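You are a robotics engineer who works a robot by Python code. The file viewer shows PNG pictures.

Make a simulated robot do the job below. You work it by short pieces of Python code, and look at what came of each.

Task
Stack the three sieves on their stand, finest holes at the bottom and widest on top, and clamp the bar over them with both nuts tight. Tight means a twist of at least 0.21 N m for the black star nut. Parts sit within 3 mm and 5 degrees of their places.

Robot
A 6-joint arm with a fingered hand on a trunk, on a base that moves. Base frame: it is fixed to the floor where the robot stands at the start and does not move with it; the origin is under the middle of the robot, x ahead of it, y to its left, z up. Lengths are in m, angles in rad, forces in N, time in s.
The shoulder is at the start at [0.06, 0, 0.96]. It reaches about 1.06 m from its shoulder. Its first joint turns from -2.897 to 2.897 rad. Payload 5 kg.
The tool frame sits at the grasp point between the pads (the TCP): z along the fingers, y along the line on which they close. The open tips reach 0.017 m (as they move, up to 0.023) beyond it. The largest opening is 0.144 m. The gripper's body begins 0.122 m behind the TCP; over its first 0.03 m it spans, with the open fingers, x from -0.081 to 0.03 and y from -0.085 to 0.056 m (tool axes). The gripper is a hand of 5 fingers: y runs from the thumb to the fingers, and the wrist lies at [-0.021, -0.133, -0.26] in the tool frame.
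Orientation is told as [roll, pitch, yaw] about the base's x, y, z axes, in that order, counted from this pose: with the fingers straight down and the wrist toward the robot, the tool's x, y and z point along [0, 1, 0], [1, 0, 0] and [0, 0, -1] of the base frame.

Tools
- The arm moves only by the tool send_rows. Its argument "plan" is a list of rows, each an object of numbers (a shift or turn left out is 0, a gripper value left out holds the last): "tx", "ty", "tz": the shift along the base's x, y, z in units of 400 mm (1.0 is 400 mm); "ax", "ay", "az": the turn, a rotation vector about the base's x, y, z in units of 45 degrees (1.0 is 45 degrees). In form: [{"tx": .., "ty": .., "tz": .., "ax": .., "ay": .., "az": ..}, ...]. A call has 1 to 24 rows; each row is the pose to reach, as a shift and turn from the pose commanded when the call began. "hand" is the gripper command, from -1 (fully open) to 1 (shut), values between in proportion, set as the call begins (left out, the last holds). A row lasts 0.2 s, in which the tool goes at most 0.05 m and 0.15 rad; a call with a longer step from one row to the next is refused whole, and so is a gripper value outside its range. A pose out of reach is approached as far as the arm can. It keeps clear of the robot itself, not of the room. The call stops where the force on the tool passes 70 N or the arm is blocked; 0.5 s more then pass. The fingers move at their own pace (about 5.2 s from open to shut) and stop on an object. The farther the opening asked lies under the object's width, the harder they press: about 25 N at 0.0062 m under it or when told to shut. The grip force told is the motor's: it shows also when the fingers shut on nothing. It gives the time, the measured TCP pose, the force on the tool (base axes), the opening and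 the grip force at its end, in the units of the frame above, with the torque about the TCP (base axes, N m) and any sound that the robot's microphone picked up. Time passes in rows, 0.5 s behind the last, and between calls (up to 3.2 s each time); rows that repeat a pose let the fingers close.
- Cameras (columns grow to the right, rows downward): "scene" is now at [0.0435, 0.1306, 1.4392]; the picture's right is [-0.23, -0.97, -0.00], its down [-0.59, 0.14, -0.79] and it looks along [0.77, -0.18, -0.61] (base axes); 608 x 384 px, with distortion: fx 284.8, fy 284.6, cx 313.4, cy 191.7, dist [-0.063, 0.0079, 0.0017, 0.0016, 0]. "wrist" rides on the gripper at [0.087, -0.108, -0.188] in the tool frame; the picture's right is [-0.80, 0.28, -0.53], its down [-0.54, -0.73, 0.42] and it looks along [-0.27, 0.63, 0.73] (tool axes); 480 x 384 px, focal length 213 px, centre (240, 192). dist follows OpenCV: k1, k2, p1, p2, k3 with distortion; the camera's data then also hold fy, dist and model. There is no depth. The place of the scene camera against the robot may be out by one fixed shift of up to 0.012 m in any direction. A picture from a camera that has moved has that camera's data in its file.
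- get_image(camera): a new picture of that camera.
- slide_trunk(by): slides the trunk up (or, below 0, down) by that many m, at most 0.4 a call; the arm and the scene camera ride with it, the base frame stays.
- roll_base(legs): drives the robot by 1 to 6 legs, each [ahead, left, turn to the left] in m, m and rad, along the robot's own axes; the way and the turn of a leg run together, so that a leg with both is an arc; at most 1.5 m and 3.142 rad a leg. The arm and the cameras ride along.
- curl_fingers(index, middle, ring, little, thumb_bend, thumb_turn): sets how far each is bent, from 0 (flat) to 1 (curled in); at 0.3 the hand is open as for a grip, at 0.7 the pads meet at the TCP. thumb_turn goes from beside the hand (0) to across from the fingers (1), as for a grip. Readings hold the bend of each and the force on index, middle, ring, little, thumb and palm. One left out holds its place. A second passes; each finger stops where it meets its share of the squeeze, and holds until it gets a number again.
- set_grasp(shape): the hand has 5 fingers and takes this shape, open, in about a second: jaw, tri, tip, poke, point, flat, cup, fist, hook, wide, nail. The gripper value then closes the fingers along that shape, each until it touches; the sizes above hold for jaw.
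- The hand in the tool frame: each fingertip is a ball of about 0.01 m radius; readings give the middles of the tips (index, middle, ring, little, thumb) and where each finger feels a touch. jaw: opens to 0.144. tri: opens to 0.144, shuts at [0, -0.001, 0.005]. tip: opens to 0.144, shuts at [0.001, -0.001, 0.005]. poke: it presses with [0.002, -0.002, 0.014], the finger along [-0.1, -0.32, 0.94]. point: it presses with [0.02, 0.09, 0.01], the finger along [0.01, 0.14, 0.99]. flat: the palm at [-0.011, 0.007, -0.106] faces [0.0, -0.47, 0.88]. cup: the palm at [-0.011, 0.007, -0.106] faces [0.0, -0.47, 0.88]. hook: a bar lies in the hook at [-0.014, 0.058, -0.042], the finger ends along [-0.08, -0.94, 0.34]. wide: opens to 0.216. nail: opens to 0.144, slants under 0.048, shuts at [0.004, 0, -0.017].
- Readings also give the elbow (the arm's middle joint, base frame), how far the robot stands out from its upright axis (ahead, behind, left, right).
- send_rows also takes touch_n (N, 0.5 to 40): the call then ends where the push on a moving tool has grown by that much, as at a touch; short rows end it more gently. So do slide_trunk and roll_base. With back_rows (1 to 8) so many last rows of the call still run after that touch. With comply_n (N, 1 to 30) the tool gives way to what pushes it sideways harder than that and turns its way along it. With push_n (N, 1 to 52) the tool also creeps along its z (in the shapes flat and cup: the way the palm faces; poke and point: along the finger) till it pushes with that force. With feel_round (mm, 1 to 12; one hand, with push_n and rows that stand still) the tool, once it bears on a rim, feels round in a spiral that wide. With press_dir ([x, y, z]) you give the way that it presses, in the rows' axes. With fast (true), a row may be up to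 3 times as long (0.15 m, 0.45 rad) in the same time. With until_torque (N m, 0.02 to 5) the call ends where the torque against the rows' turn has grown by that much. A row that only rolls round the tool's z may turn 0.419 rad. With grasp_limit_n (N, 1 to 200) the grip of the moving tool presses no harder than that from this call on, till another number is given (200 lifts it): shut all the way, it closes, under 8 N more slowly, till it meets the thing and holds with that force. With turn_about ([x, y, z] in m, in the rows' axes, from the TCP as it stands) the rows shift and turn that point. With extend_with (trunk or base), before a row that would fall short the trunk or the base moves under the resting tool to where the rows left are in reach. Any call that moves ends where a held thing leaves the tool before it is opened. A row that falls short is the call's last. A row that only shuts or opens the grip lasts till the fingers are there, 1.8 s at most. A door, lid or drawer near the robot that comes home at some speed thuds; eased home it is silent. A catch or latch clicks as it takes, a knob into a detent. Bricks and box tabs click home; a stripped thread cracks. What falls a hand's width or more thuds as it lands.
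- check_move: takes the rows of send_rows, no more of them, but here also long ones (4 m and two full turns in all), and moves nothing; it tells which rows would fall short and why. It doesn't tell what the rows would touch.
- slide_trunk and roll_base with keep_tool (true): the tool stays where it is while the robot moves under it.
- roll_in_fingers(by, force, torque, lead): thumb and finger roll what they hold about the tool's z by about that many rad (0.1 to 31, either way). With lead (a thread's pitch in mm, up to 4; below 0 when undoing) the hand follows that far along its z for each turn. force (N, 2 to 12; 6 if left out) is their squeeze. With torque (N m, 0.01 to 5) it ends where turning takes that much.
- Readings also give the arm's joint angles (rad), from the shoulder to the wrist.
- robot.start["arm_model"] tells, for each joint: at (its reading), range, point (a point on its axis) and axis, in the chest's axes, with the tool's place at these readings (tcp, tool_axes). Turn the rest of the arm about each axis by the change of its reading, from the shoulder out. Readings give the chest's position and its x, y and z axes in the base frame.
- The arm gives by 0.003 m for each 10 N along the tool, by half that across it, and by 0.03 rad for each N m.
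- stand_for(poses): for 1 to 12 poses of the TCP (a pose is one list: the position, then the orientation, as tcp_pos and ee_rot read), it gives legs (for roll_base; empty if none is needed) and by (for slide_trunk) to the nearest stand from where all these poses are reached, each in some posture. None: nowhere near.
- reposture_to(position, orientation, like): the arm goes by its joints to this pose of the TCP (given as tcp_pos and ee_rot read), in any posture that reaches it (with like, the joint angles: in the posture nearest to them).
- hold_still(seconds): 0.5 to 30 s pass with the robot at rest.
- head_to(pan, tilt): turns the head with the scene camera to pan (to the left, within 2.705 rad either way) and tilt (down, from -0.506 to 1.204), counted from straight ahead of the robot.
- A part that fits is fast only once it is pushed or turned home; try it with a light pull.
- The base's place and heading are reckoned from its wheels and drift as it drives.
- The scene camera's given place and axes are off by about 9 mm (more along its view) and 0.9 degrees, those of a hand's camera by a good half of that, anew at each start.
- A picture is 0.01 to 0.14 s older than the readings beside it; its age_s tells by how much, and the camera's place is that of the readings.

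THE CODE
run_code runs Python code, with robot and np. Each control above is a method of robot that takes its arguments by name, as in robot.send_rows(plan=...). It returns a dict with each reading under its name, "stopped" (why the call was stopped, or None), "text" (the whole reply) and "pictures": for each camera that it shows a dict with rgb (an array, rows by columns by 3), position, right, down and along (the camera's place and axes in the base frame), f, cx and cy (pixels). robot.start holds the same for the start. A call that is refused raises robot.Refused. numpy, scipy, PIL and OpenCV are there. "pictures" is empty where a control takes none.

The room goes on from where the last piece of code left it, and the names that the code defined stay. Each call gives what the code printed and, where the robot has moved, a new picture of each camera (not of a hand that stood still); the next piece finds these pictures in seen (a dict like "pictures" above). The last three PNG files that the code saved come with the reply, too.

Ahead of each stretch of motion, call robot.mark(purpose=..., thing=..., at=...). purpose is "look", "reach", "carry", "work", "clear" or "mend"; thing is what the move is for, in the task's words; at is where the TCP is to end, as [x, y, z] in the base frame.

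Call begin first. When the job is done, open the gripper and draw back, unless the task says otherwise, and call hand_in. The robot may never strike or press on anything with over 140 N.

Request:
begin()

```text
The code runs in /workdir/runs/start0.
clock: 0.0
tcp_pos: [0.3293, -0.3807, 1.0905]
ee_rot: [0.0, -0.001, -0.002]
contact_force: [0.2, 0.6, -0.2]
moment: [0.0, 0.04, 0.01]
grip_width: 0.1436
finger_force: 0.0
shape: jaw
bend: [0.3, 0.3, 0.3, 0.3, 0.3, 0.97]
finger forces: [0.0, 0.1, 0.0, 0.1, 0.0, 0.0]
fingertips: [[0.0091, 0.0804, 0.0051], [-0.0165, 0.0819, 0.0052], [-0.0391, 0.0833, -0.0004], [-0.0613, 0.0799, -0.0259], [0.0, -0.0835, 0.0031]]
joint angles: [1.243, -0.075, 0.0, 1.656, 0.131, 1.634, -1.799]
elbow: [0.0626, -0.0108, 1.3153]
trunk travel left (down, up): [-0.369, 0.221]
robot x, y, heading: [-0.001, 0.0009, 0.005]
stands out: [0.438, 0.319, 0.319, 0.469]
chest position: [-0.0002, -0.0001, 0.9596]
chest axes: [[1.0, 0.0, -0.0001], [0.0, 1.0, 0.0005], [0.0001, -0.0005, 1.0]]
head pan, tilt: [-0.232, 0.656]
at 0 s; pictures: scene, wrist
```

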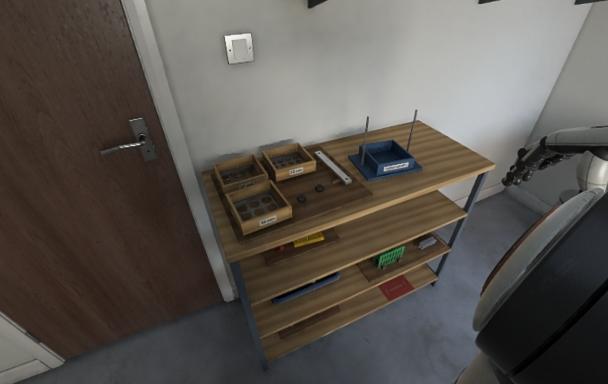

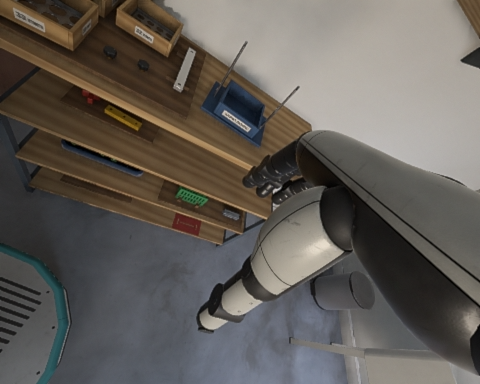

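```python
import numpy as np, cv2, json
from PIL import Image
s=robot.start
print(s.keys())
for k,v in s.items():
    if k not in('pictures','text'): print(k,v)
for c,p in s['pictures'].items():
    print(c,{k:v for k,v in p.items() if k!='rgb'})
def crop(p,box,sc,name):
    im=Image.fromarray(p['rgb']).crop(box); im=im.resize((im.width*sc,im.height*sc),Image.BICUBIC); im.save(name)
crop(s['pictures']['scene'],(190,90,450,250),5,'a.png')
crop(s['pictures']['wrist'],(0,0,320,160),4,'b.png')
```

```text
dict_keys(['stopped', 'text', 'clock', 'tcp_pos', 'ee_rot', 'contact_force', 'moment', 'grip_width', 'finger_force', 'shape', 'bend', 'finger forces', 'fingertips', 'joint angles', 'elbow', 'trunk travel left (down, up)', 'robot x, y, heading', 'stands out', 'chest position', 'chest axes', 'head pan, tilt', 'pictures', 'arm_model'])
stopped None
clock 0.0
tcp_pos [0.3293, -0.3807, 1.0905]
ee_rot [0.0, -0.001, -0.002]
contact_force [0.2, 0.6, -0.2]
moment [0.0, 0.04, 0.01]
grip_width 0.1436
finger_force 0.0
shape jaw
bend [0.3, 0.3, 0.3, 0.3, 0.3, 0.97]
finger forces [0.0, 0.1, 0.0, 0.1, 0.0, 0.0]
fingertips [[0.0091, 0.0804, 0.0051], [-0.0165, 0.0819, 0.0052], [-0.0391, 0.0833, -0.0004], [-0.0613, 0.0799, -0.0259], [0.0, -0.0835, 0.0031]]
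joint angles [1.243, -0.075, 0.0, 1.656, 0.131, 1.634, -1.799]
elbow [0.0626, -0.0108, 1.3153]
trunk travel left (down, up) [-0.369, 0.221]
robot x, y, heading [-0.001, 0.0009, 0.005]
stands out [0.438, 0.319, 0.319, 0.469]
chest position [-0.0002, -0.0001, 0.9596]
chest axes [[1.0, 0.0, -0.0001], [0.0, 1.0, 0.0005], [0.0001, -0.0005, 1.0]]
head pan, tilt [-0.232, 0.656]
arm_model {'at': [1.2418, -0.0747, 0.0, 1.65562, 0.13142, 1.63398, -1.80031], 'range': [[-2.86234, 2.86234], [-1.46608, 2.05949], [0.0, 0.0], [0.03491, 2.56563], [-2.86234, 2.86234], [-2.86234, 2.86234], [-3.00197, 3.00197]], 'point': [[0.06, 0.0004, -0.1714], [0.0599, 0.0005, 0.0002], [0.0574, 0.008, 0.1061], [0.064, -0.0113, 0.3559], [0.1065, -0.1359, 0.3938], [0.1967, -0.3999, 0.3911], [0.2388, -0.4, 0.3352]], 'axis': [[0.0001, -0.0005, -1.0], [0.9464, 0.3231, -0.0001], [0.0, 0.0, 0.0], [0.9464, 0.3231, -0.0001], [0.323, -0.9463, -0.0097], [0.9744, -0.197, 0.1085], [0.6021, -0.0007, -0.7984]], 'slides': [False, False, False, False, False, False, False], 'tcp': [0.3301, -0.3788, 0.1309], 'tool_axes': [[0.0001, 1.0, -0.0007], [1.0, -0.0001, 0.0004], [0.0004, -0.0007, -1.0]]}
scene {'position': array([0.0435, 0.1306, 1.4392]), 'right': array([-2.303e-01, -9.731e-01, -5.000e-04]), 'down': array([-0.5935,  0.1409, -0.7924]), 'along': array([ 0.7712, -0.1822, -0.61  ]), 'f': 284.8, 'cx': 313.4, 'cy': 191.7, 'fy': 284.6, 'dist': array([-0.063 ,  0.0079,  0.0017,  0.0016,  0.    ]), 'model': 'radial', 'age_s': 0.126}
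wrist {'position': array([ 0.2223, -0.2927,  1.2776]), 'right': array([ 0.2847, -0.7956,  0.5348]), 'down': array([-0.7257, -0.5433, -0.422 ]), 'along': array([ 0.6263, -0.2681, -0.7321]), 'f': 213.2, 'cx': 240.0, 'cy': 192.0, 'age_s': 0.121}
at 0 s; pictures: a.png, b.png
```

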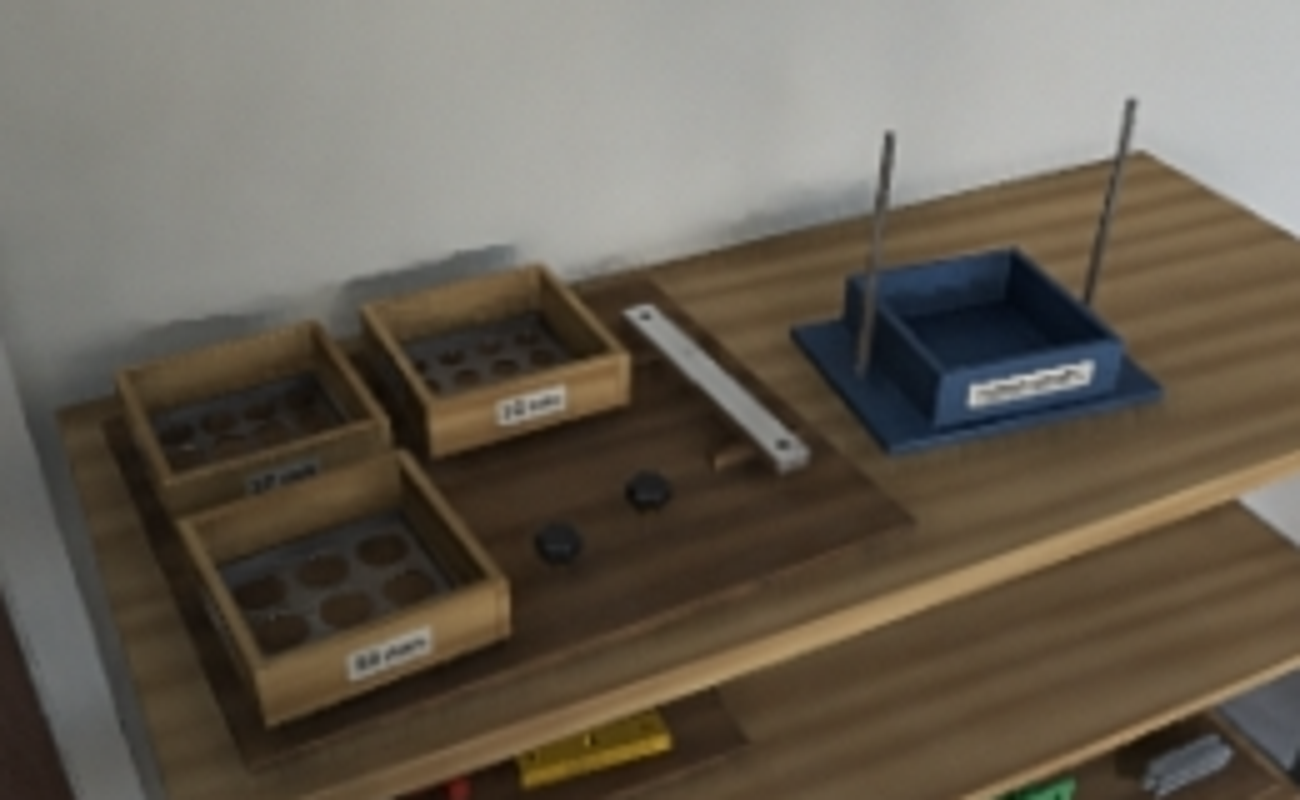

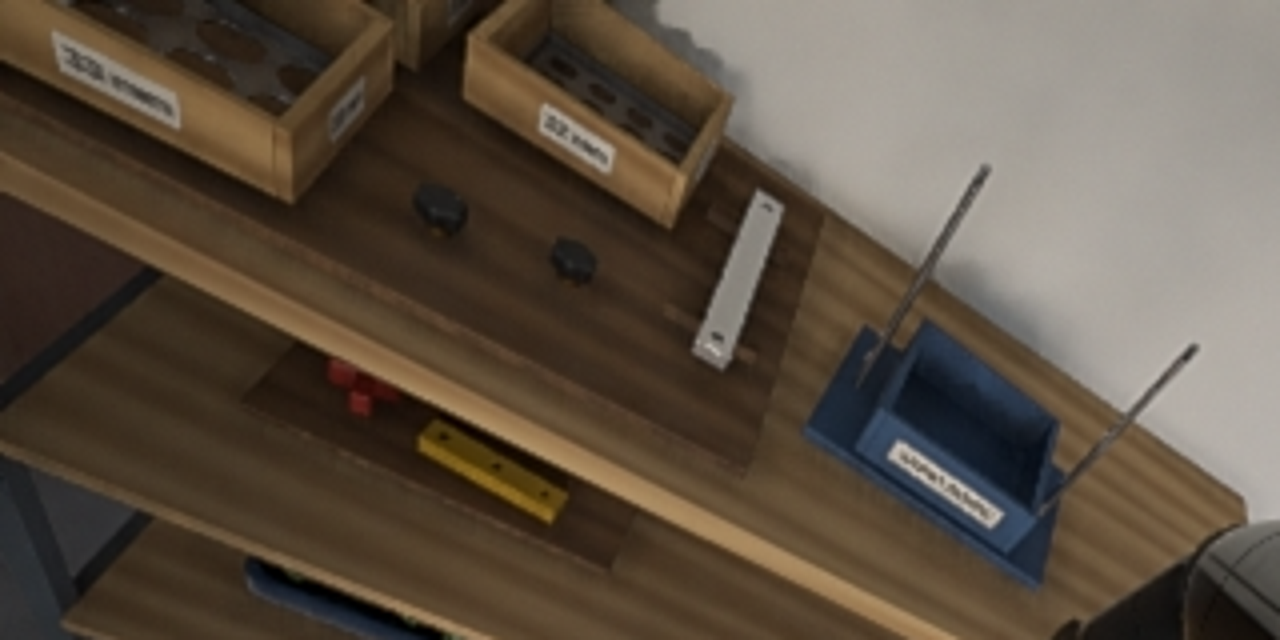

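```python
from scipy.spatial.transform import Rotation as Rot
from scipy.optimize import least_squares
np.set_printoptions(precision=4,suppress=True,linewidth=150)
def snap(cam,n=8):
    ims=[]
    for i in range(n):
        r=robot.get_image(camera=cam); p=r['pictures'][cam]; ims.append(p['rgb'].astype(np.float32))
    p=dict(p); p['f32']=np.mean(ims,0); p['rgb']=np.clip(p['f32']+.5,0,255).astype(np.uint8); return p
def KD(p):
    K=np.array([[p['f'],0,p['cx']],[0,p.get('fy',p['f']),p['cy']],[0,0,1.]]); D=np.array(p.get('dist',np.zeros(5)),float); return K,D
def Rc(p):
    M=np.array([p['right'],p['down'],p['along']]).T
    u,_,vt=np.linalg.svd(M); return u@vt
def ray(p,uv):
    K,D=KD(p); n=cv2.undistortPoints(np.array([[uv]],float),K,D)[0,0]
    d=Rc(p)@np.array([n[0],n[1],1]); return np.array(p['position'],float),d/np.linalg.norm(d)
def proj(p,X):
    K,D=KD(p); X=np.atleast_2d(np.array(X,float)); Xc=(X-p['position'])@Rc(p)
    return cv2.projectPoints(Xc,np.zeros(3),np.zeros(3),K,D)[0][:,0]
def onz(p,uv,z):
    o,d=ray(p,uv); return o+d*(z-o[2])/d[2]
def tri(obs):
    A=np.zeros((3,3));b=np.zeros(3);rs=[]
    for p,uv in obs:
        o,d=ray(p,uv); M=np.eye(3)-np.outer(d,d); A+=M;b+=M@o; rs.append((o,M))
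    X=np.linalg.solve(A,b); return X,[round(float(np.linalg.norm(M@(X-o))),4) for o,M in rs]
def crop(p,box,sc,name,gain=1.0,gamma=1.0,pts=None):
    a=p.get('f32',p['rgb']).astype(np.float32)[box[1]:box[3],box[0]:box[2]]
    a=cv2.resize(a,None,fx=sc,fy=sc,interpolation=cv2.INTER_CUBIC)
    a=np.ascontiguousarray((np.clip(a*gain/255,0,1)**gamma*255).astype(np.uint8))
    if pts is not None:
        for u,v in pts: cv2.circle(a,(int((u+.5-box[0])*sc),int((v+.5-box[1])*sc)),2,(255,0,0),-1)
    Image.fromarray(a).save(name)
def uc(box,sc,x,y): return (box[0]+x/sc-.5,box[1]+y/sc-.5)
S0=snap('scene');W0=snap('wrist')
print(robot.get_image(camera='scene')['text'])
bs=(190,90,450,250);bw=(0,0,320,160)
pairs={'rodL':((889,131),(986,167)),'rodR':((1131,99),(1194,346)),'holeN':((782,444),(717,338)),'holeF':((645,316),(767,206)),'nutL':((558,540),(441,204)),'nutR':((648,489),(573,258)),
'baseFL':((890,447),(806,430)),'baseFR':((1163,391),(1040,582)),'baseBL':((791,329),(867,327)),'s22FR':((629,354),(682,180)),'s22FL':((425,402),(468,38)),'s33FR':((508,582),(287,128)),'matFR':((915,520),(745,474)),'tabBR':((1143,152),(1243,498))}
for k,(a,b) in pairs.items(): print(k,*tri([(S0,uc(bs,5,*a)),(W0,uc(bw,4,*b))]))
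crop(S0,(200,130,370,245),8,'a.png',1.4)
crop(S0,(335,100,440,190),10,'b.png',1.4)
```

```text
taken
rodL [ 0.8602 -0.2429  1.0592] [0.0136, 0.0136]
rodR [ 0.8719 -0.425   1.0619] [0.0136, 0.0136]
holeN [ 0.7686 -0.1532  0.8885] [0.0108, 0.0108]
holeF [ 0.95   -0.1041  0.8895] [0.0123, 0.0123]
nutL [0.7158 0.0093 0.8791] [0.0099, 0.0099]
nutR [ 0.7505 -0.0569  0.8813] [0.0104, 0.0104]
baseFL [ 0.7714 -0.2335  0.8709] [0.0111, 0.0111]
baseFR [ 0.7778 -0.4426  0.8849] [0.0088, 0.0088]
baseBL [ 0.9388 -0.2182  0.8695] [0.0121, 0.0121]
s22FR [ 0.8568 -0.0694  0.9152] [0.013, 0.013]
s22FL [0.8348 0.0747 0.9103] [0.0141, 0.0141]
s33FR [0.6495 0.0508 0.9105] [0.008, 0.008]
matFR [ 0.6953 -0.2211  0.8681] [0.0106, 0.0106]
tabBR [ 1.1585 -0.6437  0.8797] [0.0153, 0.0153]
at 0 s; pictures: a.png, b.png
```

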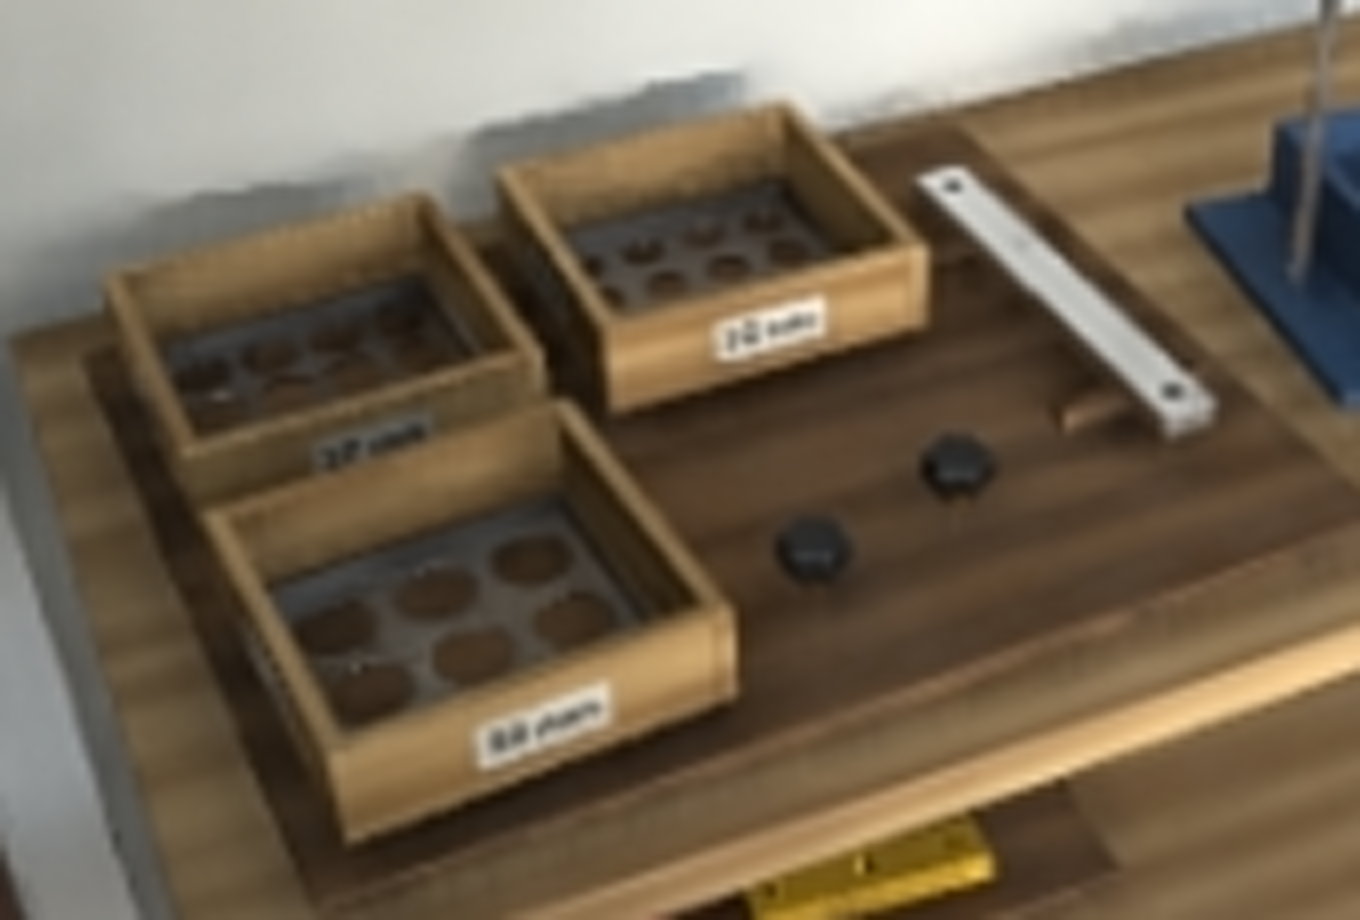

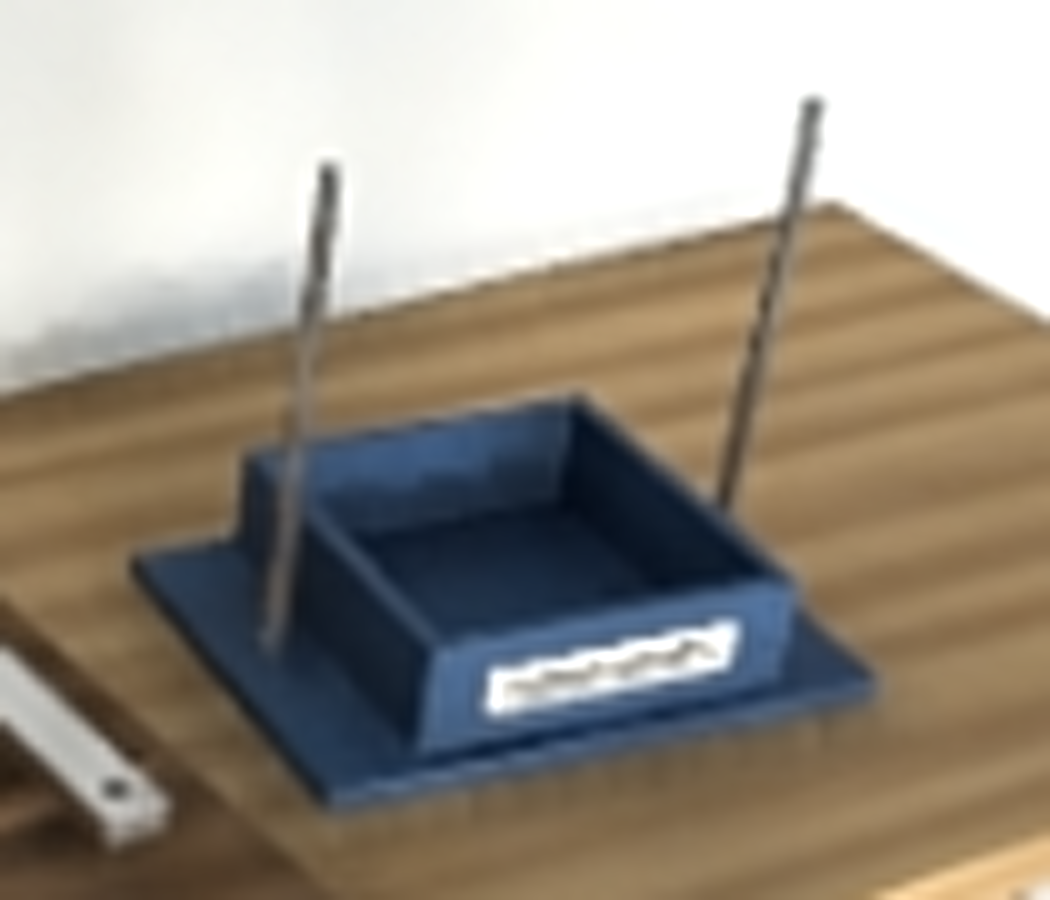

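```python
ba=(200,130,370,245)
sv={'22':[(497,171),(782,100),(927,243),(605,326)],'27':[(104,274),(423,190),(545,351),(180,456)],'33':[(204,514),(567,399),(735,606),(328,756)]}
for k,v in sv.items():
    P=np.array([onz(S0,uc(ba,8,*q),0.912) for q in v]); print(k,P[:,:2].round(3).tolist(),P.mean(0),[round(np.linalg.norm(P[i]-P[i-1]),3) for i in range(4)])
for k,uv in {'BL':(201,172),'FL':(227,255),'FR':(495,165),'BR':(418,120)}.items(): print(k,onz(S0,uv,0.865))
print('floor',onz(S0,(266,369),0),onz(S0,(434,286),0),onz(S0,(236,298),0),onz(S0,(504,188),0))
poses=[[0.91,0.01,0.89,0,0,0.15],[0.88,0.18,0.89,0,0,0.15],[0.71,0.13,0.89,0,0,0.15],[0.866,-0.334,0.93,0,0,0.07],[0.866,-0.334,1.13,0,0,0.07],[0.86,-0.13,0.88,0,0,-1.31],[0.716,0.01,0.88,0,0,0],[0.872,-0.425,1.08,0,0,0]]
print(robot.stand_for(poses=poses))
print([m for m in dir(robot) if not m.startswith('_')])
crop(S0,(0,0,608,384),2,'a.png',1.4)
crop(W0,(0,0,480,384),3,'b.png',1.4)
```

```text
22 [[1.0, 0.104], [1.037, -0.039], [0.889, -0.076], [0.855, 0.071]] [0.9454 0.0151 0.912 ] [np.float64(0.148), np.float64(0.148), np.float64(0.153), np.float64(0.152)]
27 [[0.95, 0.282], [0.99, 0.139], [0.842, 0.098], [0.802, 0.246]] [0.8961 0.1913 0.912 ] [np.float64(0.151), np.float64(0.148), np.float64(0.153), np.float64(0.153)]
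33 [[0.762, 0.236], [0.806, 0.093], [0.663, 0.049], [0.618, 0.194]] [0.7121 0.1431 0.912 ] [np.float64(0.15), np.float64(0.149), np.float64(0.149), np.float64(0.152)]
BL [0.9813 0.3345 0.865 ]
FL [0.5602 0.2382 0.865 ]
FR [ 0.7735 -0.7637  0.865 ]
BR [ 1.2223 -0.6855  0.865 ]
floor [0.6011 0.2265 0.    ] [ 0.8198 -0.7773  0.    ] [1.0093 0.3511 0.    ] [ 1.5366 -1.9159  0.    ]
{'stopped': None, 'text': 'legs: [[0.225, -0.15, 0.0]]\nby: 0.1', 'legs': [[0.225, -0.15, 0.0]], 'by': 0.1, 'pictures': {}}
['Refused', 'start']
at 0 s; pictures: scene, wrist, a.png, b.png
```

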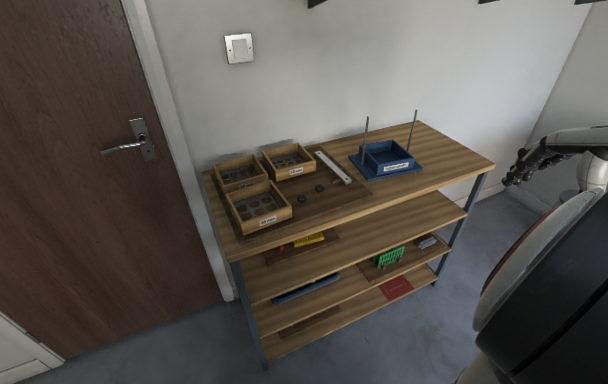

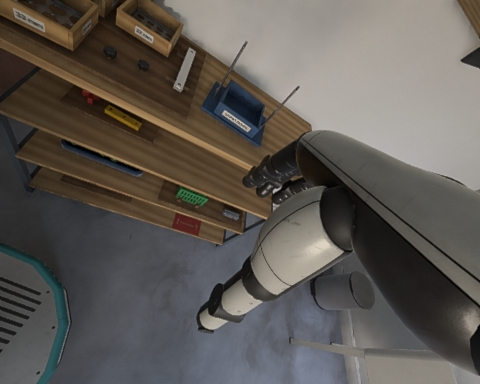

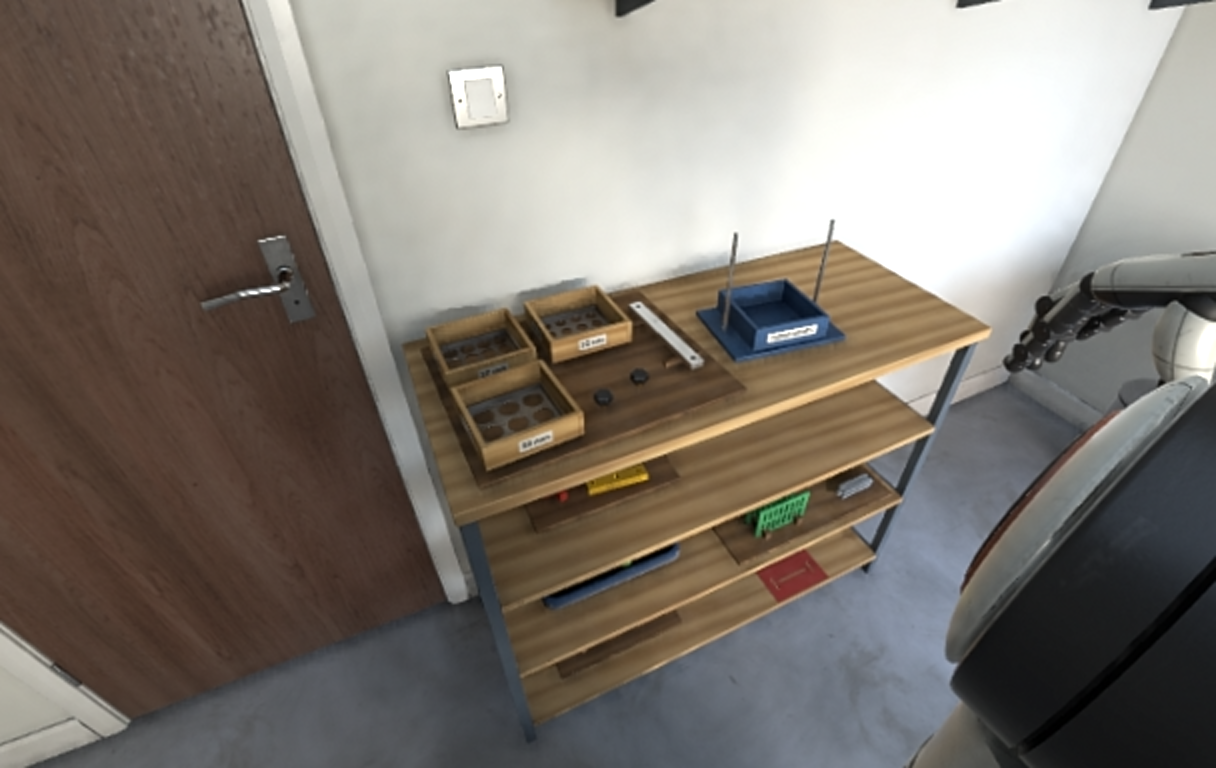

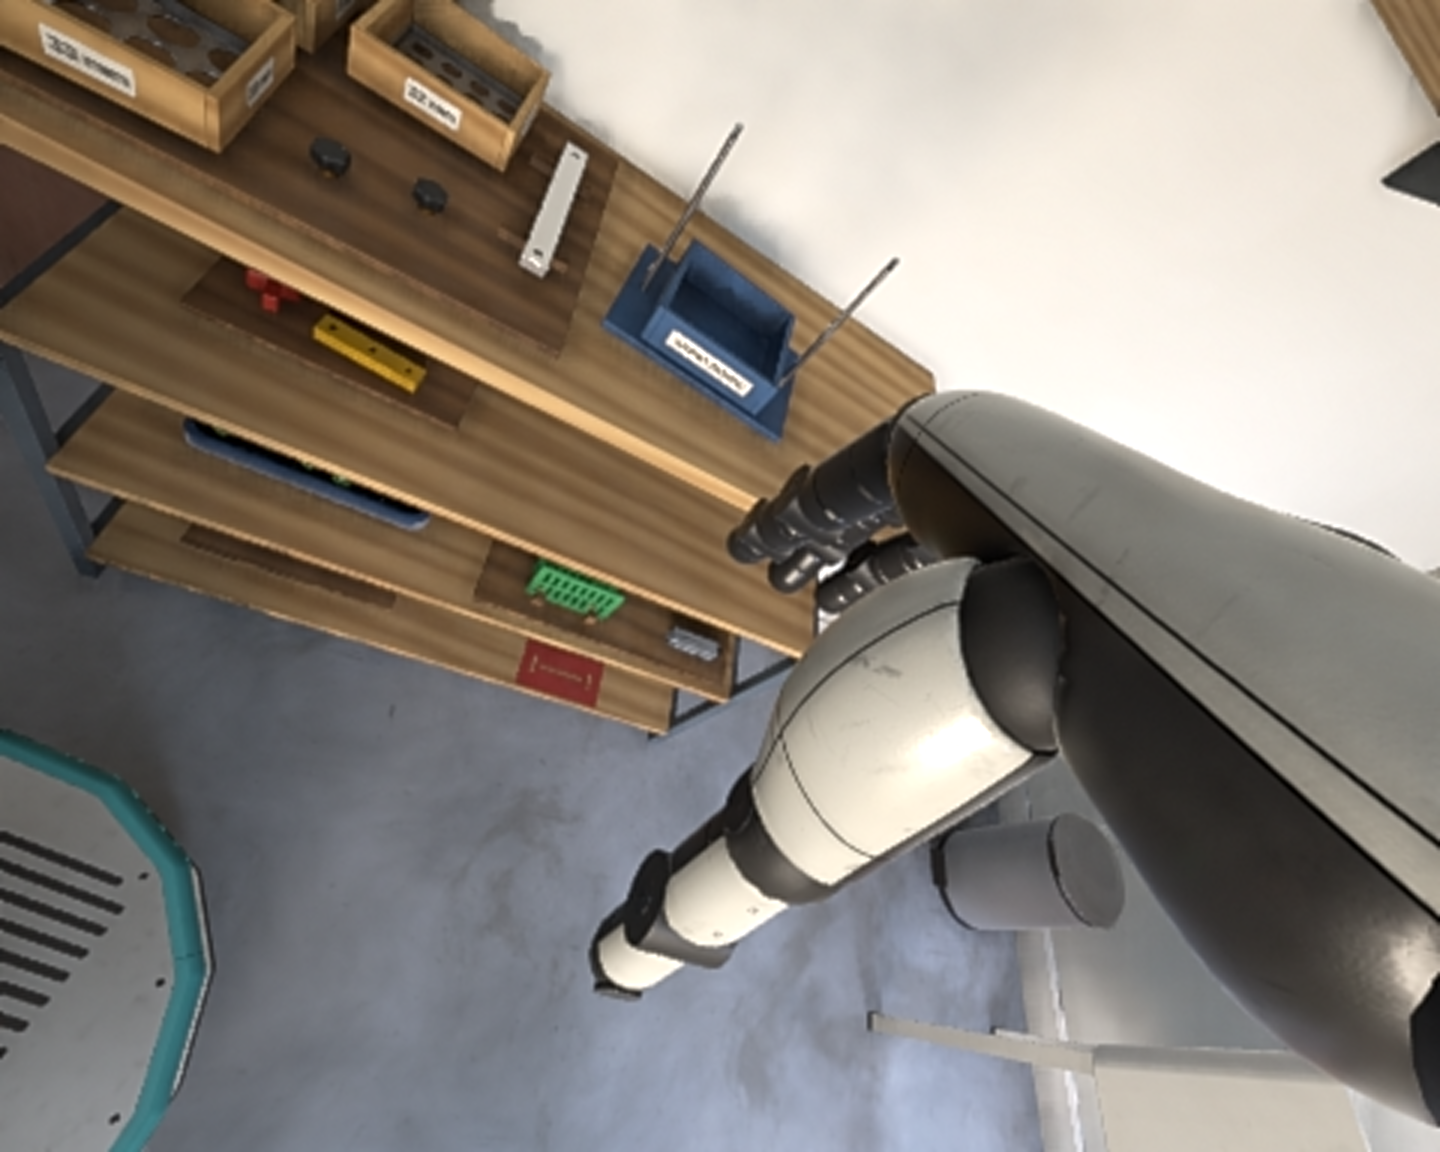

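```python
am=robot.start['arm_model']
AT=np.array(am['at']);PT=np.array(am['point']);AX=np.array(am['axis']);RG=np.array(am['range'])
R0=np.array([[0,1,0],[1,0,0],[0,0,-1.]]).T
def Rtool(rpy): return Rot.from_euler('xyz',rpy).as_matrix()@R0
def fk(q,pts=False):
    R=np.eye(3);t=np.zeros(3);P=[]
    for i in range(7):
        P.append(R@PT[i]+t)
        if i==2: continue
        Ri=Rot.from_rotvec(AX[i]/np.linalg.norm(AX[i])*(q[i]-AT[i])).as_matrix()
        t=t+R@(PT[i]-Ri@PT[i]);R=R@Ri
    out=(R@np.array(am['tcp'])+t,R@np.array(am['tool_axes']).T)
    return out+(np.array(P),) if pts else out
idx=[0,1,3,4,5,6]
def ik(p,R,q0):
    def f(x):
        q=np.zeros(7);q[idx]=x;a,b=fk(q);return np.r_[a-p,0.3*Rot.from_matrix(b@R.T).as_rotvec()]
    r=least_squares(f,np.clip(np.array(q0)[idx],RG[idx,0]+1e-4,RG[idx,1]-1e-4),bounds=(RG[idx,0],RG[idx,1]))
    q=np.zeros(7);q[idx]=r.x;return q,np.linalg.norm(r.fun),np.linalg.svd(r.jac)[1][-1]
keys={'s22':[0.925,0.02,0.90,0.23],'s22up':[0.925,0.02,1.13,0.23],'s27':[0.88,0.195,0.90,0.26],'s33':[0.70,0.145,0.90,0.3],'st':[0.866,-0.334,0.95,0.07],'stup':[0.866,-0.334,1.13,0.07],'bar':[0.86,-0.13,0.885,-1.31],'nut':[0.716,0.01,0.88,0],'rodR':[0.872,-0.425,1.07,0],'rodR-':[0.872,-0.425,1.07,-1.0],'rodR+':[0.872,-0.425,1.07,0.6],'rodL':[0.86,-0.243,1.07,0],'rodL-':[0.86,-0.243,1.07,-1.0],'rodL+':[0.86,-0.243,1.07,0.6]}
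for ch in ([0.225,-0.15,1.06],[0.225,-0.15,0.96],[0.24,-0.22,1.06]):
    print(ch)
    for k,v in keys.items():
        q=AT.copy();p0=np.array(am['tcp']);p1=np.array(v[:3])-ch
        for s_ in np.linspace(0,1,8)[1:]:
            q,e,sm=ik(p0+(p1-p0)*s_,Rtool([0,0,v[3]*s_]),q)
        print('  ',k,q.round(2),round(e,4),round(sm,3),'maxz',(fk(q,1)[2][:,2].max()+ch[2]).round(3))
# wall shelf brackets
n=np.array([np.cos(.228),np.sin(.228),0]);dw=n@np.array([1.025,0.351,0])
for uv in [(309,8),(480,3),(238,48)]:
    o,d=ray(S0,uv);print(o+d*(dw-n@o)/(n@d))
for uv in [(461,60),(457,0),(479,37)]:
    o,d=ray(W0,uv);print(o+d*(dw-n@o)/(n@d))
```

```text
[0.225, -0.15, 1.06]
   s22 [-0.23  0.4   0.    1.8  -0.08  0.34 -0.1 ] 0.0 0.043 maxz 1.371
   s22up [-0.23  0.22  0.    1.46 -0.25  0.95 -0.26] 0.0 0.1 maxz 1.421
   s27 [-0.55  0.46  0.    1.71 -0.59  0.45  0.57] 0.0 0.053 maxz 1.359
   s33 [-0.67  0.03  0.    2.29 -0.92  0.35  1.03] 0.0 0.039 maxz 1.413
   st [ 0.45  0.26  0.    1.86  0.48  0.61 -1.15] 0.0 0.07 maxz 1.392
   stup [ 0.45  0.14  0.    1.57  0.11  1.05 -0.96] 0.0 0.105 maxz 1.427
   bar [-0.27  0.45  0.    1.77 -1.1   1.26  1.65] 0.0 0.11 maxz 1.362
   nut [-0.43 -0.05  0.    2.45 -1.15  0.34  1.32] 0.0 0.036 maxz 1.415
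   rodR [ 0.58  0.28  0.    1.53  0.21  0.96 -1.07] 0.0 0.1 maxz 1.397
   rodR- [ 0.34  0.23  0.    1.59 -0.78  0.99  0.65] 0.0 0.099 maxz 1.4
   rodR+ [ 0.65  0.49  0.    1.23  0.21  1.49 -1.83] 0.0 0.091 maxz 1.373
   rodL [ 0.25  0.04  0.    1.83  0.05  0.77 -0.6 ] 0.0 0.085 maxz 1.412
   rodL- [-0.01  0.12  0.    1.74 -0.97  1.19  0.96] 0.0 0.11 maxz 1.408
   rodL+ [ 0.37  0.19  0.    1.64  0.31  1.18 -1.56] 0.0 0.111 maxz 1.403
[0.225, -0.15, 0.96]
   s22 [-0.23  0.28  0.    1.7  -0.15  0.59 -0.16] 0.0 0.072 maxz 1.289
   s22up [-0.23  0.26  0.    1.17 -0.35  1.26 -0.35] 0.0 0.083 maxz 1.39
   s27 [-0.55  0.35  0.    1.61 -0.49  0.68  0.33] 0.0 0.079 maxz 1.279
   s33 [-0.67 -0.13  0.    2.18 -0.61  0.6   0.55] 0.0 0.065 maxz 1.316
   st [ 0.45  0.17  0.    1.73  0.24  0.84 -1.01] 0.0 0.094 maxz 1.303
   stup [ 0.45  0.16  0.    1.29 -0.04  1.33 -0.95] 0.0 0.093 maxz 1.39
   bar [-0.27  0.33  0.    1.68 -1.11  1.46  1.43] 0.0 0.109 maxz 1.283
   nut [-0.43 -0.24  0.    2.34 -0.7   0.59  0.69] 0.0 0.061 maxz 1.313
   rodR [ 0.58  0.27  0.    1.3   0.05  1.23 -1.02] 0.0 0.093 maxz 1.33
   rodR- [ 0.34  0.22  0.    1.36 -0.78  1.25  0.43] 0.0 0.093 maxz 1.334
   rodR+ [ 0.65  0.52  0.    0.95  0.07  1.76 -1.79] 0.0 0.071 maxz 1.33
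   rodL [ 0.25  0.02  0.    1.61 -0.09  1.05 -0.61] 0.0 0.108 maxz 1.345
   rodL- [-0.01  0.1   0.    1.52 -0.99  1.44  0.72] 0.0 0.102 maxz 1.342
   rodL+ [ 0.37  0.18  0.    1.42  0.15  1.43 -1.49] 0.0 0.103 maxz 1.337
[0.24, -0.22, 1.06]
   s22 [-0.36  0.42  0.    1.78 -0.35  0.36  0.25] 0.0 0.045 maxz 1.368
   s22up [-0.36  0.24  0.    1.44 -0.36  0.96 -0.08] 0.0 0.098 maxz 1.42
   s27 [-0.67  0.53  0.    1.6  -0.69  0.54  0.7 ] 0.0 0.063 maxz 1.345
   s33 [-0.83  0.12  0.    2.18 -1.01  0.46  1.17] 0.0 0.051 maxz 1.406
   st [ 0.32  0.16  0.    2.    0.44  0.51 -0.97] 0.0 0.059 maxz 1.403
   stup [ 0.32  0.02  0.    1.7   0.06  0.98 -0.79] 0.0 0.103 maxz 1.432
   bar [-0.4   0.47  0.    1.74 -1.09  1.36  1.7 ] 0.0 0.11 maxz 1.358
   nut [-0.63  0.01  0.    2.38 -1.2   0.48  1.45] 0.0 0.052 maxz 1.414
   rodR [ 0.48  0.14  0.    1.71  0.19  0.87 -0.94] 0.0 0.096 maxz 1.407
   rodR- [ 0.21  0.14  0.    1.71 -0.86  1.04  0.78] 0.0 0.104 maxz 1.407
   rodR+ [ 0.56  0.33  0.    1.46  0.27  1.36 -1.76] 0.0 0.104 maxz 1.392
   rodL [ 0.1  -0.04  0.    1.91 -0.08  0.73 -0.36] 0.0 0.079 maxz 1.415
   rodL- [-0.16  0.09  0.    1.77 -1.03  1.29  1.06] 0.0 0.113 maxz 1.409
   rodL+ [ 0.25  0.09  0.    1.76  0.32  1.07 -1.42] 0.0 0.112 maxz 1.409
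[ 1.1322 -0.1111  1.3621]
[ 1.3263 -0.9474  1.3697]
[1.0742 0.1389 1.2587]
[ 1.3142 -0.8952  1.3442]
[ 1.2651 -0.6837  1.4053]
[ 1.3048 -0.8548  1.4056]
at 0 s; pictures: none, as the robot has not moved
```

```python
def show(r,keys=('stopped','clock','tcp_pos','ee_rot','contact_force','moment','grip_width','finger_force','finger forces')):
    print({k:r.get(k) for k in keys})
robot.mark(purpose='reach',thing='the finest sieve',at=[0.55,-0.54,1.09])
r=robot.roll_base(legs=[[0.22,-0.16,0]]);print(r['text'])
S1=snap('scene');W1=snap('wrist');r1=r
r=robot.head_to(pan=-0.15,tilt=0.66);print(r['text'])
S2=snap('scene')
crop(S2,(100,80,480,320),4,'a.png',1.4)
crop(W1,(0,0,480,384),3,'b.png',1.4)
```

```text
clock: 2.0
tcp_pos: [0.5438, -0.5312, 1.0906]
ee_rot: [0.002, -0.001, 0.004]
contact_force: [-0.8, 0.1, 0.5]
moment: [-0.03, 0.0, -0.01]
grip_width: 0.1439
finger_force: 0.1
shape: jaw
bend: [0.3, 0.3, 0.3, 0.3, 0.3, 0.97]
finger forces: [0.0, 0.0, 0.1, 0.0, 0.0, 0.1]
fingertips: [[0.0091, 0.0804, 0.0051], [-0.0165, 0.0819, 0.0052], [-0.0391, 0.0833, -0.0004], [-0.0613, 0.0799, -0.0259], [0.0, -0.0835, 0.0031]]
joint angles: [1.241, -0.073, 0.0, 1.655, 0.129, 1.635, -1.799]
elbow: [0.2763, -0.1626, 1.3149]
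trunk travel left (down, up): [-0.369, 0.221]
robot x, y, heading: [0.2123, -0.1544, 0.002]
stands out: [0.438, 0.319, 0.319, 0.468]
chest position: [0.2136, -0.1531, 0.9594]
chest axes: [[1.0, 0.0031, 0.0003], [-0.0031, 1.0, 0.0003], [-0.0003, -0.0003, 1.0]]
head pan, tilt: [-0.232, 0.656]
clock: 3.0
tcp_pos: [0.5443, -0.5317, 1.0902]
ee_rot: [0.002, -0.001, 0.004]
contact_force: [-0.8, -0.7, 0.2]
moment: [-0.02, -0.03, -0.02]
grip_width: 0.1439
finger_force: 0.0
shape: jaw
bend: [0.3, 0.3, 0.3, 0.3, 0.3, 0.97]
finger forces: [0.0, 0.0, 0.0, 0.0, 0.0, 0.1]
fingertips: [[0.0091, 0.0804, 0.0051], [-0.0165, 0.0819, 0.0052], [-0.0391, 0.0833, -0.0004], [-0.0613, 0.0799, -0.0259], [0.0, -0.0835, 0.0031]]
joint angles: [1.243, -0.075, 0.0, 1.655, 0.131, 1.635, -1.801]
elbow: [0.2763, -0.1626, 1.3149]
trunk travel left (down, up): [-0.369, 0.221]
robot x, y, heading: [0.2124, -0.1545, 0.002]
stands out: [0.438, 0.319, 0.319, 0.469]
chest position: [0.214, -0.1534, 0.9594]
chest axes: [[1.0, 0.0031, -0.0001], [-0.0031, 1.0, 0.0005], [0.0001, -0.0005, 1.0]]
head pan, tilt: [-0.152, 0.66]
at 3 s; pictures: scene, wrist, a.png, b.png
```

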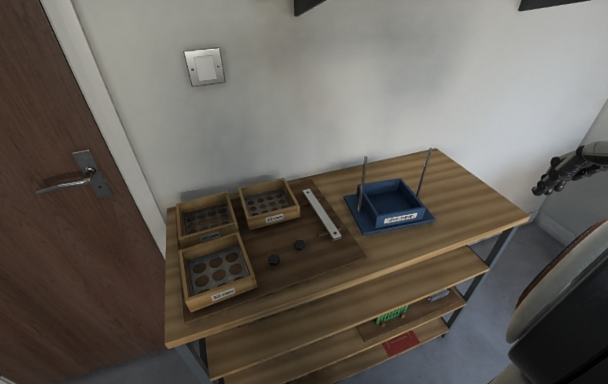

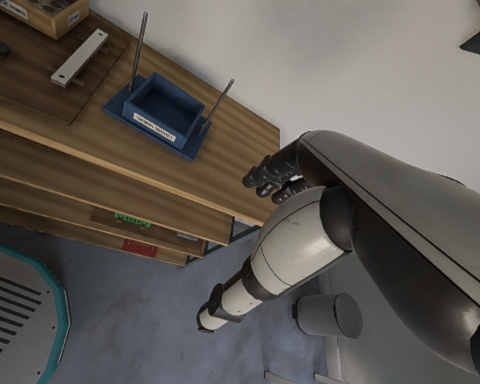

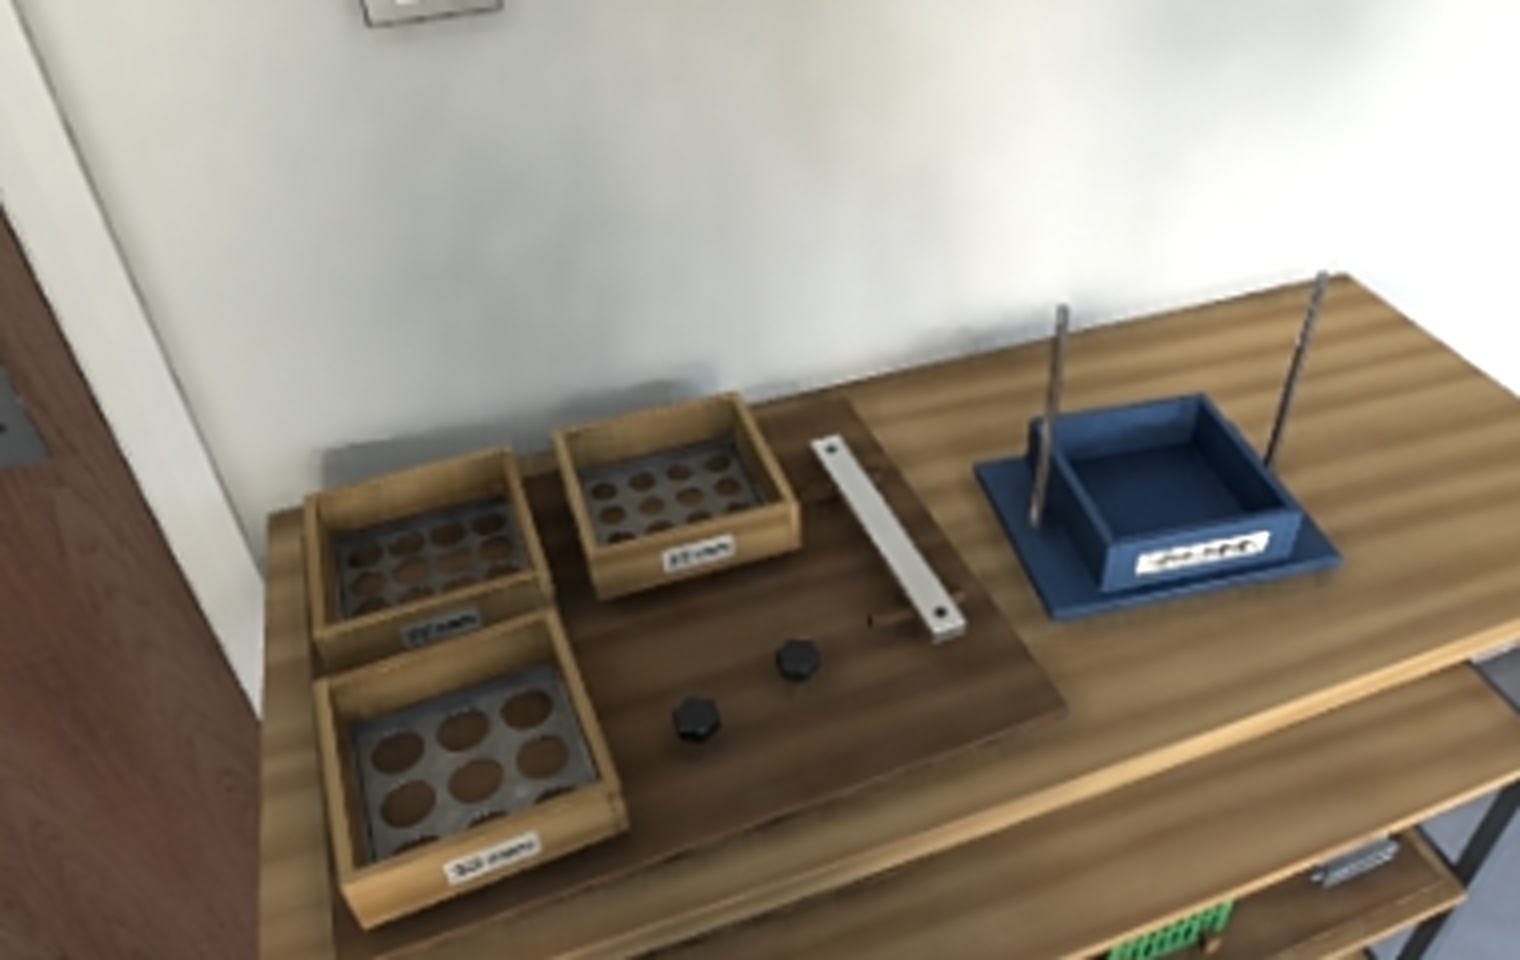

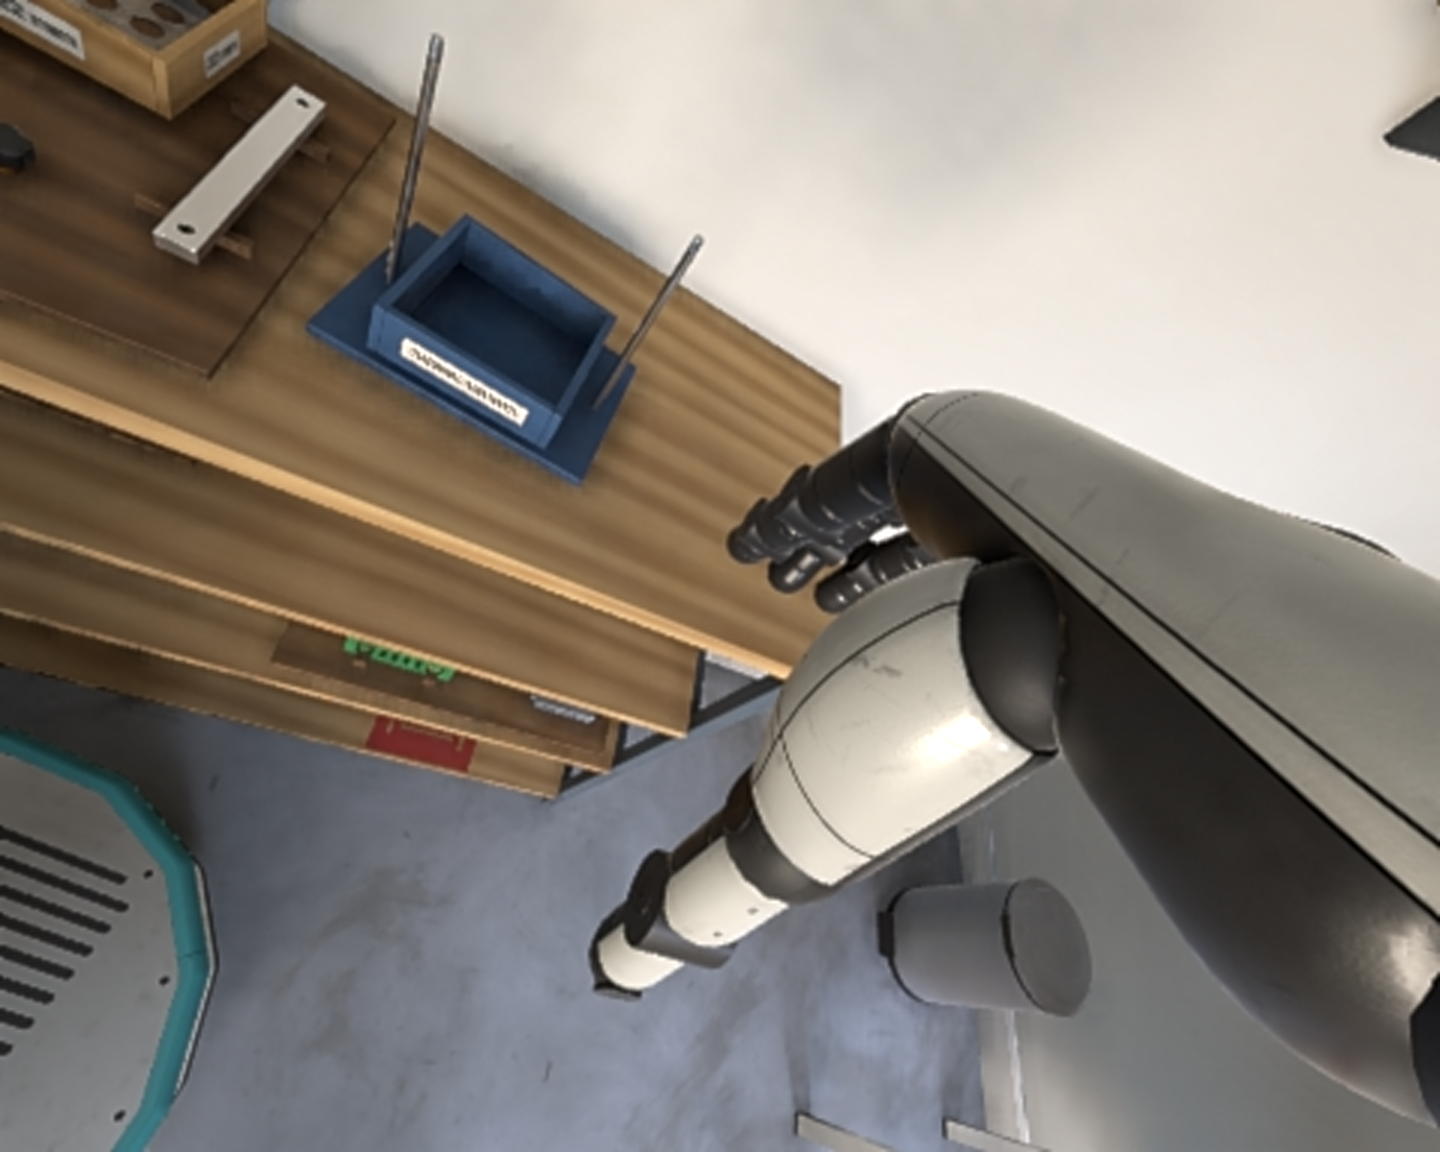

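```python
from scipy.spatial.transform import Slerp
CMD={'p':np.array([0.5441,-0.5315,1.0904]),'R':Rot.from_euler('xyz',[0.001,-0.001,0.003])}
LAST=r
def E(rpy): return Rot.from_euler('xyz',rpy)
def mkrows(P,Rs):
    rows=[]
    for p,R in zip(P,Rs):
        d=(np.array(p)-CMD['p'])/0.4;a=(R*CMD['R'].inv()).as_rotvec()/(np.pi/4)
        rows.append(dict(tx=float(d[0]),ty=float(d[1]),tz=float(d[2]),ax=float(a[0]),ay=float(a[1]),az=float(a[2])))
    return rows
def path(wps,step=0.04,astep=0.12,blend=0.04,ease=True):
    # wps: list of (pos,rpy); rounded polyline in 6-D, eased in and out
    Q=[np.r_[CMD['p'],0,0,0]]
    for p,o in wps:
        R=o if isinstance(o,Rot) else E(o)
        Q.append(np.r_[p,(R*CMD['R'].inv()).as_rotvec()])
    Q=np.array(Q);D=[Q[0]]
    for i in range(1,len(Q)-1):
        a=Q[i-1]-Q[i];b=Q[i+1]-Q[i]
        A=Q[i]+a*min(.5,blend/max(1e-6,np.linalg.norm(a[:3])));B=Q[i]+b*min(.5,blend/max(1e-6,np.linalg.norm(b[:3])))
        for t in np.linspace(0,1,10): D.append((1-t)**2*A+2*t*(1-t)*Q[i]+t*t*B)
    D.append(Q[-1]);D=np.array(D);dd=np.diff(D,axis=0)
    L=np.r_[0,np.cumsum(np.maximum(np.linalg.norm(dd[:,:3],axis=1)/step,np.linalg.norm(dd[:,3:],axis=1)/astep)+1e-9)]
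    n=1
    while True:
        w=np.ones(n)
        if ease and n>=2:
            w=np.minimum(1,np.minimum(np.arange(1,n+1),np.arange(n,0,-1))*0.4)
        if w.sum()>=L[-1]-1e-6: break
        n+=1
    s=np.cumsum(w)/w.sum()*L[-1]
    X=np.array([np.interp(s,L,D[:,j]) for j in range(6)]).T
    return list(X[:,:3]),[Rot.from_rotvec(v)*CMD['R'] for v in X[:,3:]]
def sync(r):
    CMD['p']=np.array(r['tcp_pos']);CMD['R']=E(r['ee_rot'])
def go(wps,step=0.04,astep=0.12,blend=0.04,hold=0,ease=True,quiet=False,**kw):
    global LAST
    P,Rs=path(wps,step,astep,blend,ease);P+= [P[-1]]*hold;Rs+=[Rs[-1]]*hold
    assert len(P)<=24,len(P)
    r=robot.send_rows(plan=mkrows(P,Rs),**kw);LAST=r
    if r['stopped'] or 'push_n' in kw or 'comply_n' in kw: sync(r)
    else: CMD['p']=np.array(P[-1]);CMD['R']=Rs[-1]
    if not quiet: print(len(P),'rows; cmd',CMD['p'],CMD['R'].as_euler('xyz'));show(r)
    return r
V={}
def view(name,cam='wrist',n=6):
    p=snap(cam,n);p['tp']=np.array(LAST['tcp_pos']);p['tr']=np.array(LAST['ee_rot']);p['cp']=CMD['p'].copy();p['cr']=CMD['R'].as_euler('xyz');p['r']={k:v for k,v in LAST.items() if k!='pictures'};p['cam']=cam;V[name]=p;return p
view('w1');view('s2','scene')
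robot.mark(purpose='reach',thing='the finest sieve (22 mm)',at=[0.925,0.02,0.90])
r=robot.set_grasp(shape='wide');print(r['fingertips'],r['bend'],r['grip_width'])
r=go([([0.70,-0.36,1.11],[0,0,0.07])],hand=-0.6);print(r['text'])
p=view('w2');crop(p,(0,0,480,384),3,'b.png',1.4)
```

```text
[[0.009, 0.1175, -0.0252], [-0.0168, 0.1141, -0.02], [-0.0392, 0.1181, -0.0286], [-0.0648, 0.1077, -0.0514], [-0.0008, -0.1198, -0.0217]] [0.14, 0.17, 0.12, 0.01, 0.0, 1.0] 0.2143
8 rows; cmd [ 0.7  -0.36  1.11] [0.   0.   0.07]
{'stopped': None, 'clock': 6.1, 'tcp_pos': [0.7016, -0.3604, 1.1105], 'ee_rot': [-0.003, 0.001, 0.068], 'contact_force': [0.4, -0.9, 1.0], 'moment': [0.03, -0.06, 0.0], 'grip_width': 0.1731, 'finger_force': 0.0, 'finger forces': [0.0, 0.0, 0.0, 0.0, 0.0, 0.1]}
clock: 6.1
tcp_pos: [0.7016, -0.3604, 1.1105]
ee_rot: [-0.003, 0.001, 0.068]
contact_force: [0.4, -0.9, 1.0]
moment: [0.03, -0.06, 0.0]
grip_width: 0.1731
finger_force: 0.0
shape: wide
bend: [0.25, 0.25, 0.23, 0.18, 0.0, 1.0]
finger forces: [0.0, 0.0, 0.0, 0.0, 0.0, 0.1]
fingertips: [[0.0091, 0.0959, -0.0045], [-0.0167, 0.0965, -0.0047], [-0.0384, 0.098, -0.0088], [-0.0609, 0.0938, -0.0363], [-0.0003, -0.0968, -0.0066]]
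joint angles: [0.677, -0.192, 0.0, 1.721, 0.077, 1.354, -1.216]
elbow: [0.2516, -0.1371, 1.3135]
joints allow a turn about the tool's z of: [2.443, -1.222]
trunk travel left (down, up): [-0.369, 0.221]
robot x, y, heading: [0.2124, -0.1545, 0.002]
stands out: [0.607, 0.319, 0.319, 0.319]
chest position: [0.2126, -0.1528, 0.9593]
chest axes: [[1.0, 0.0031, -0.0003], [-0.0031, 1.0, 0.0001], [0.0003, -0.0001, 1.0]]
head pan, tilt: [-0.152, 0.66]
at 6 s; pictures: scene, wrist, b.png
```

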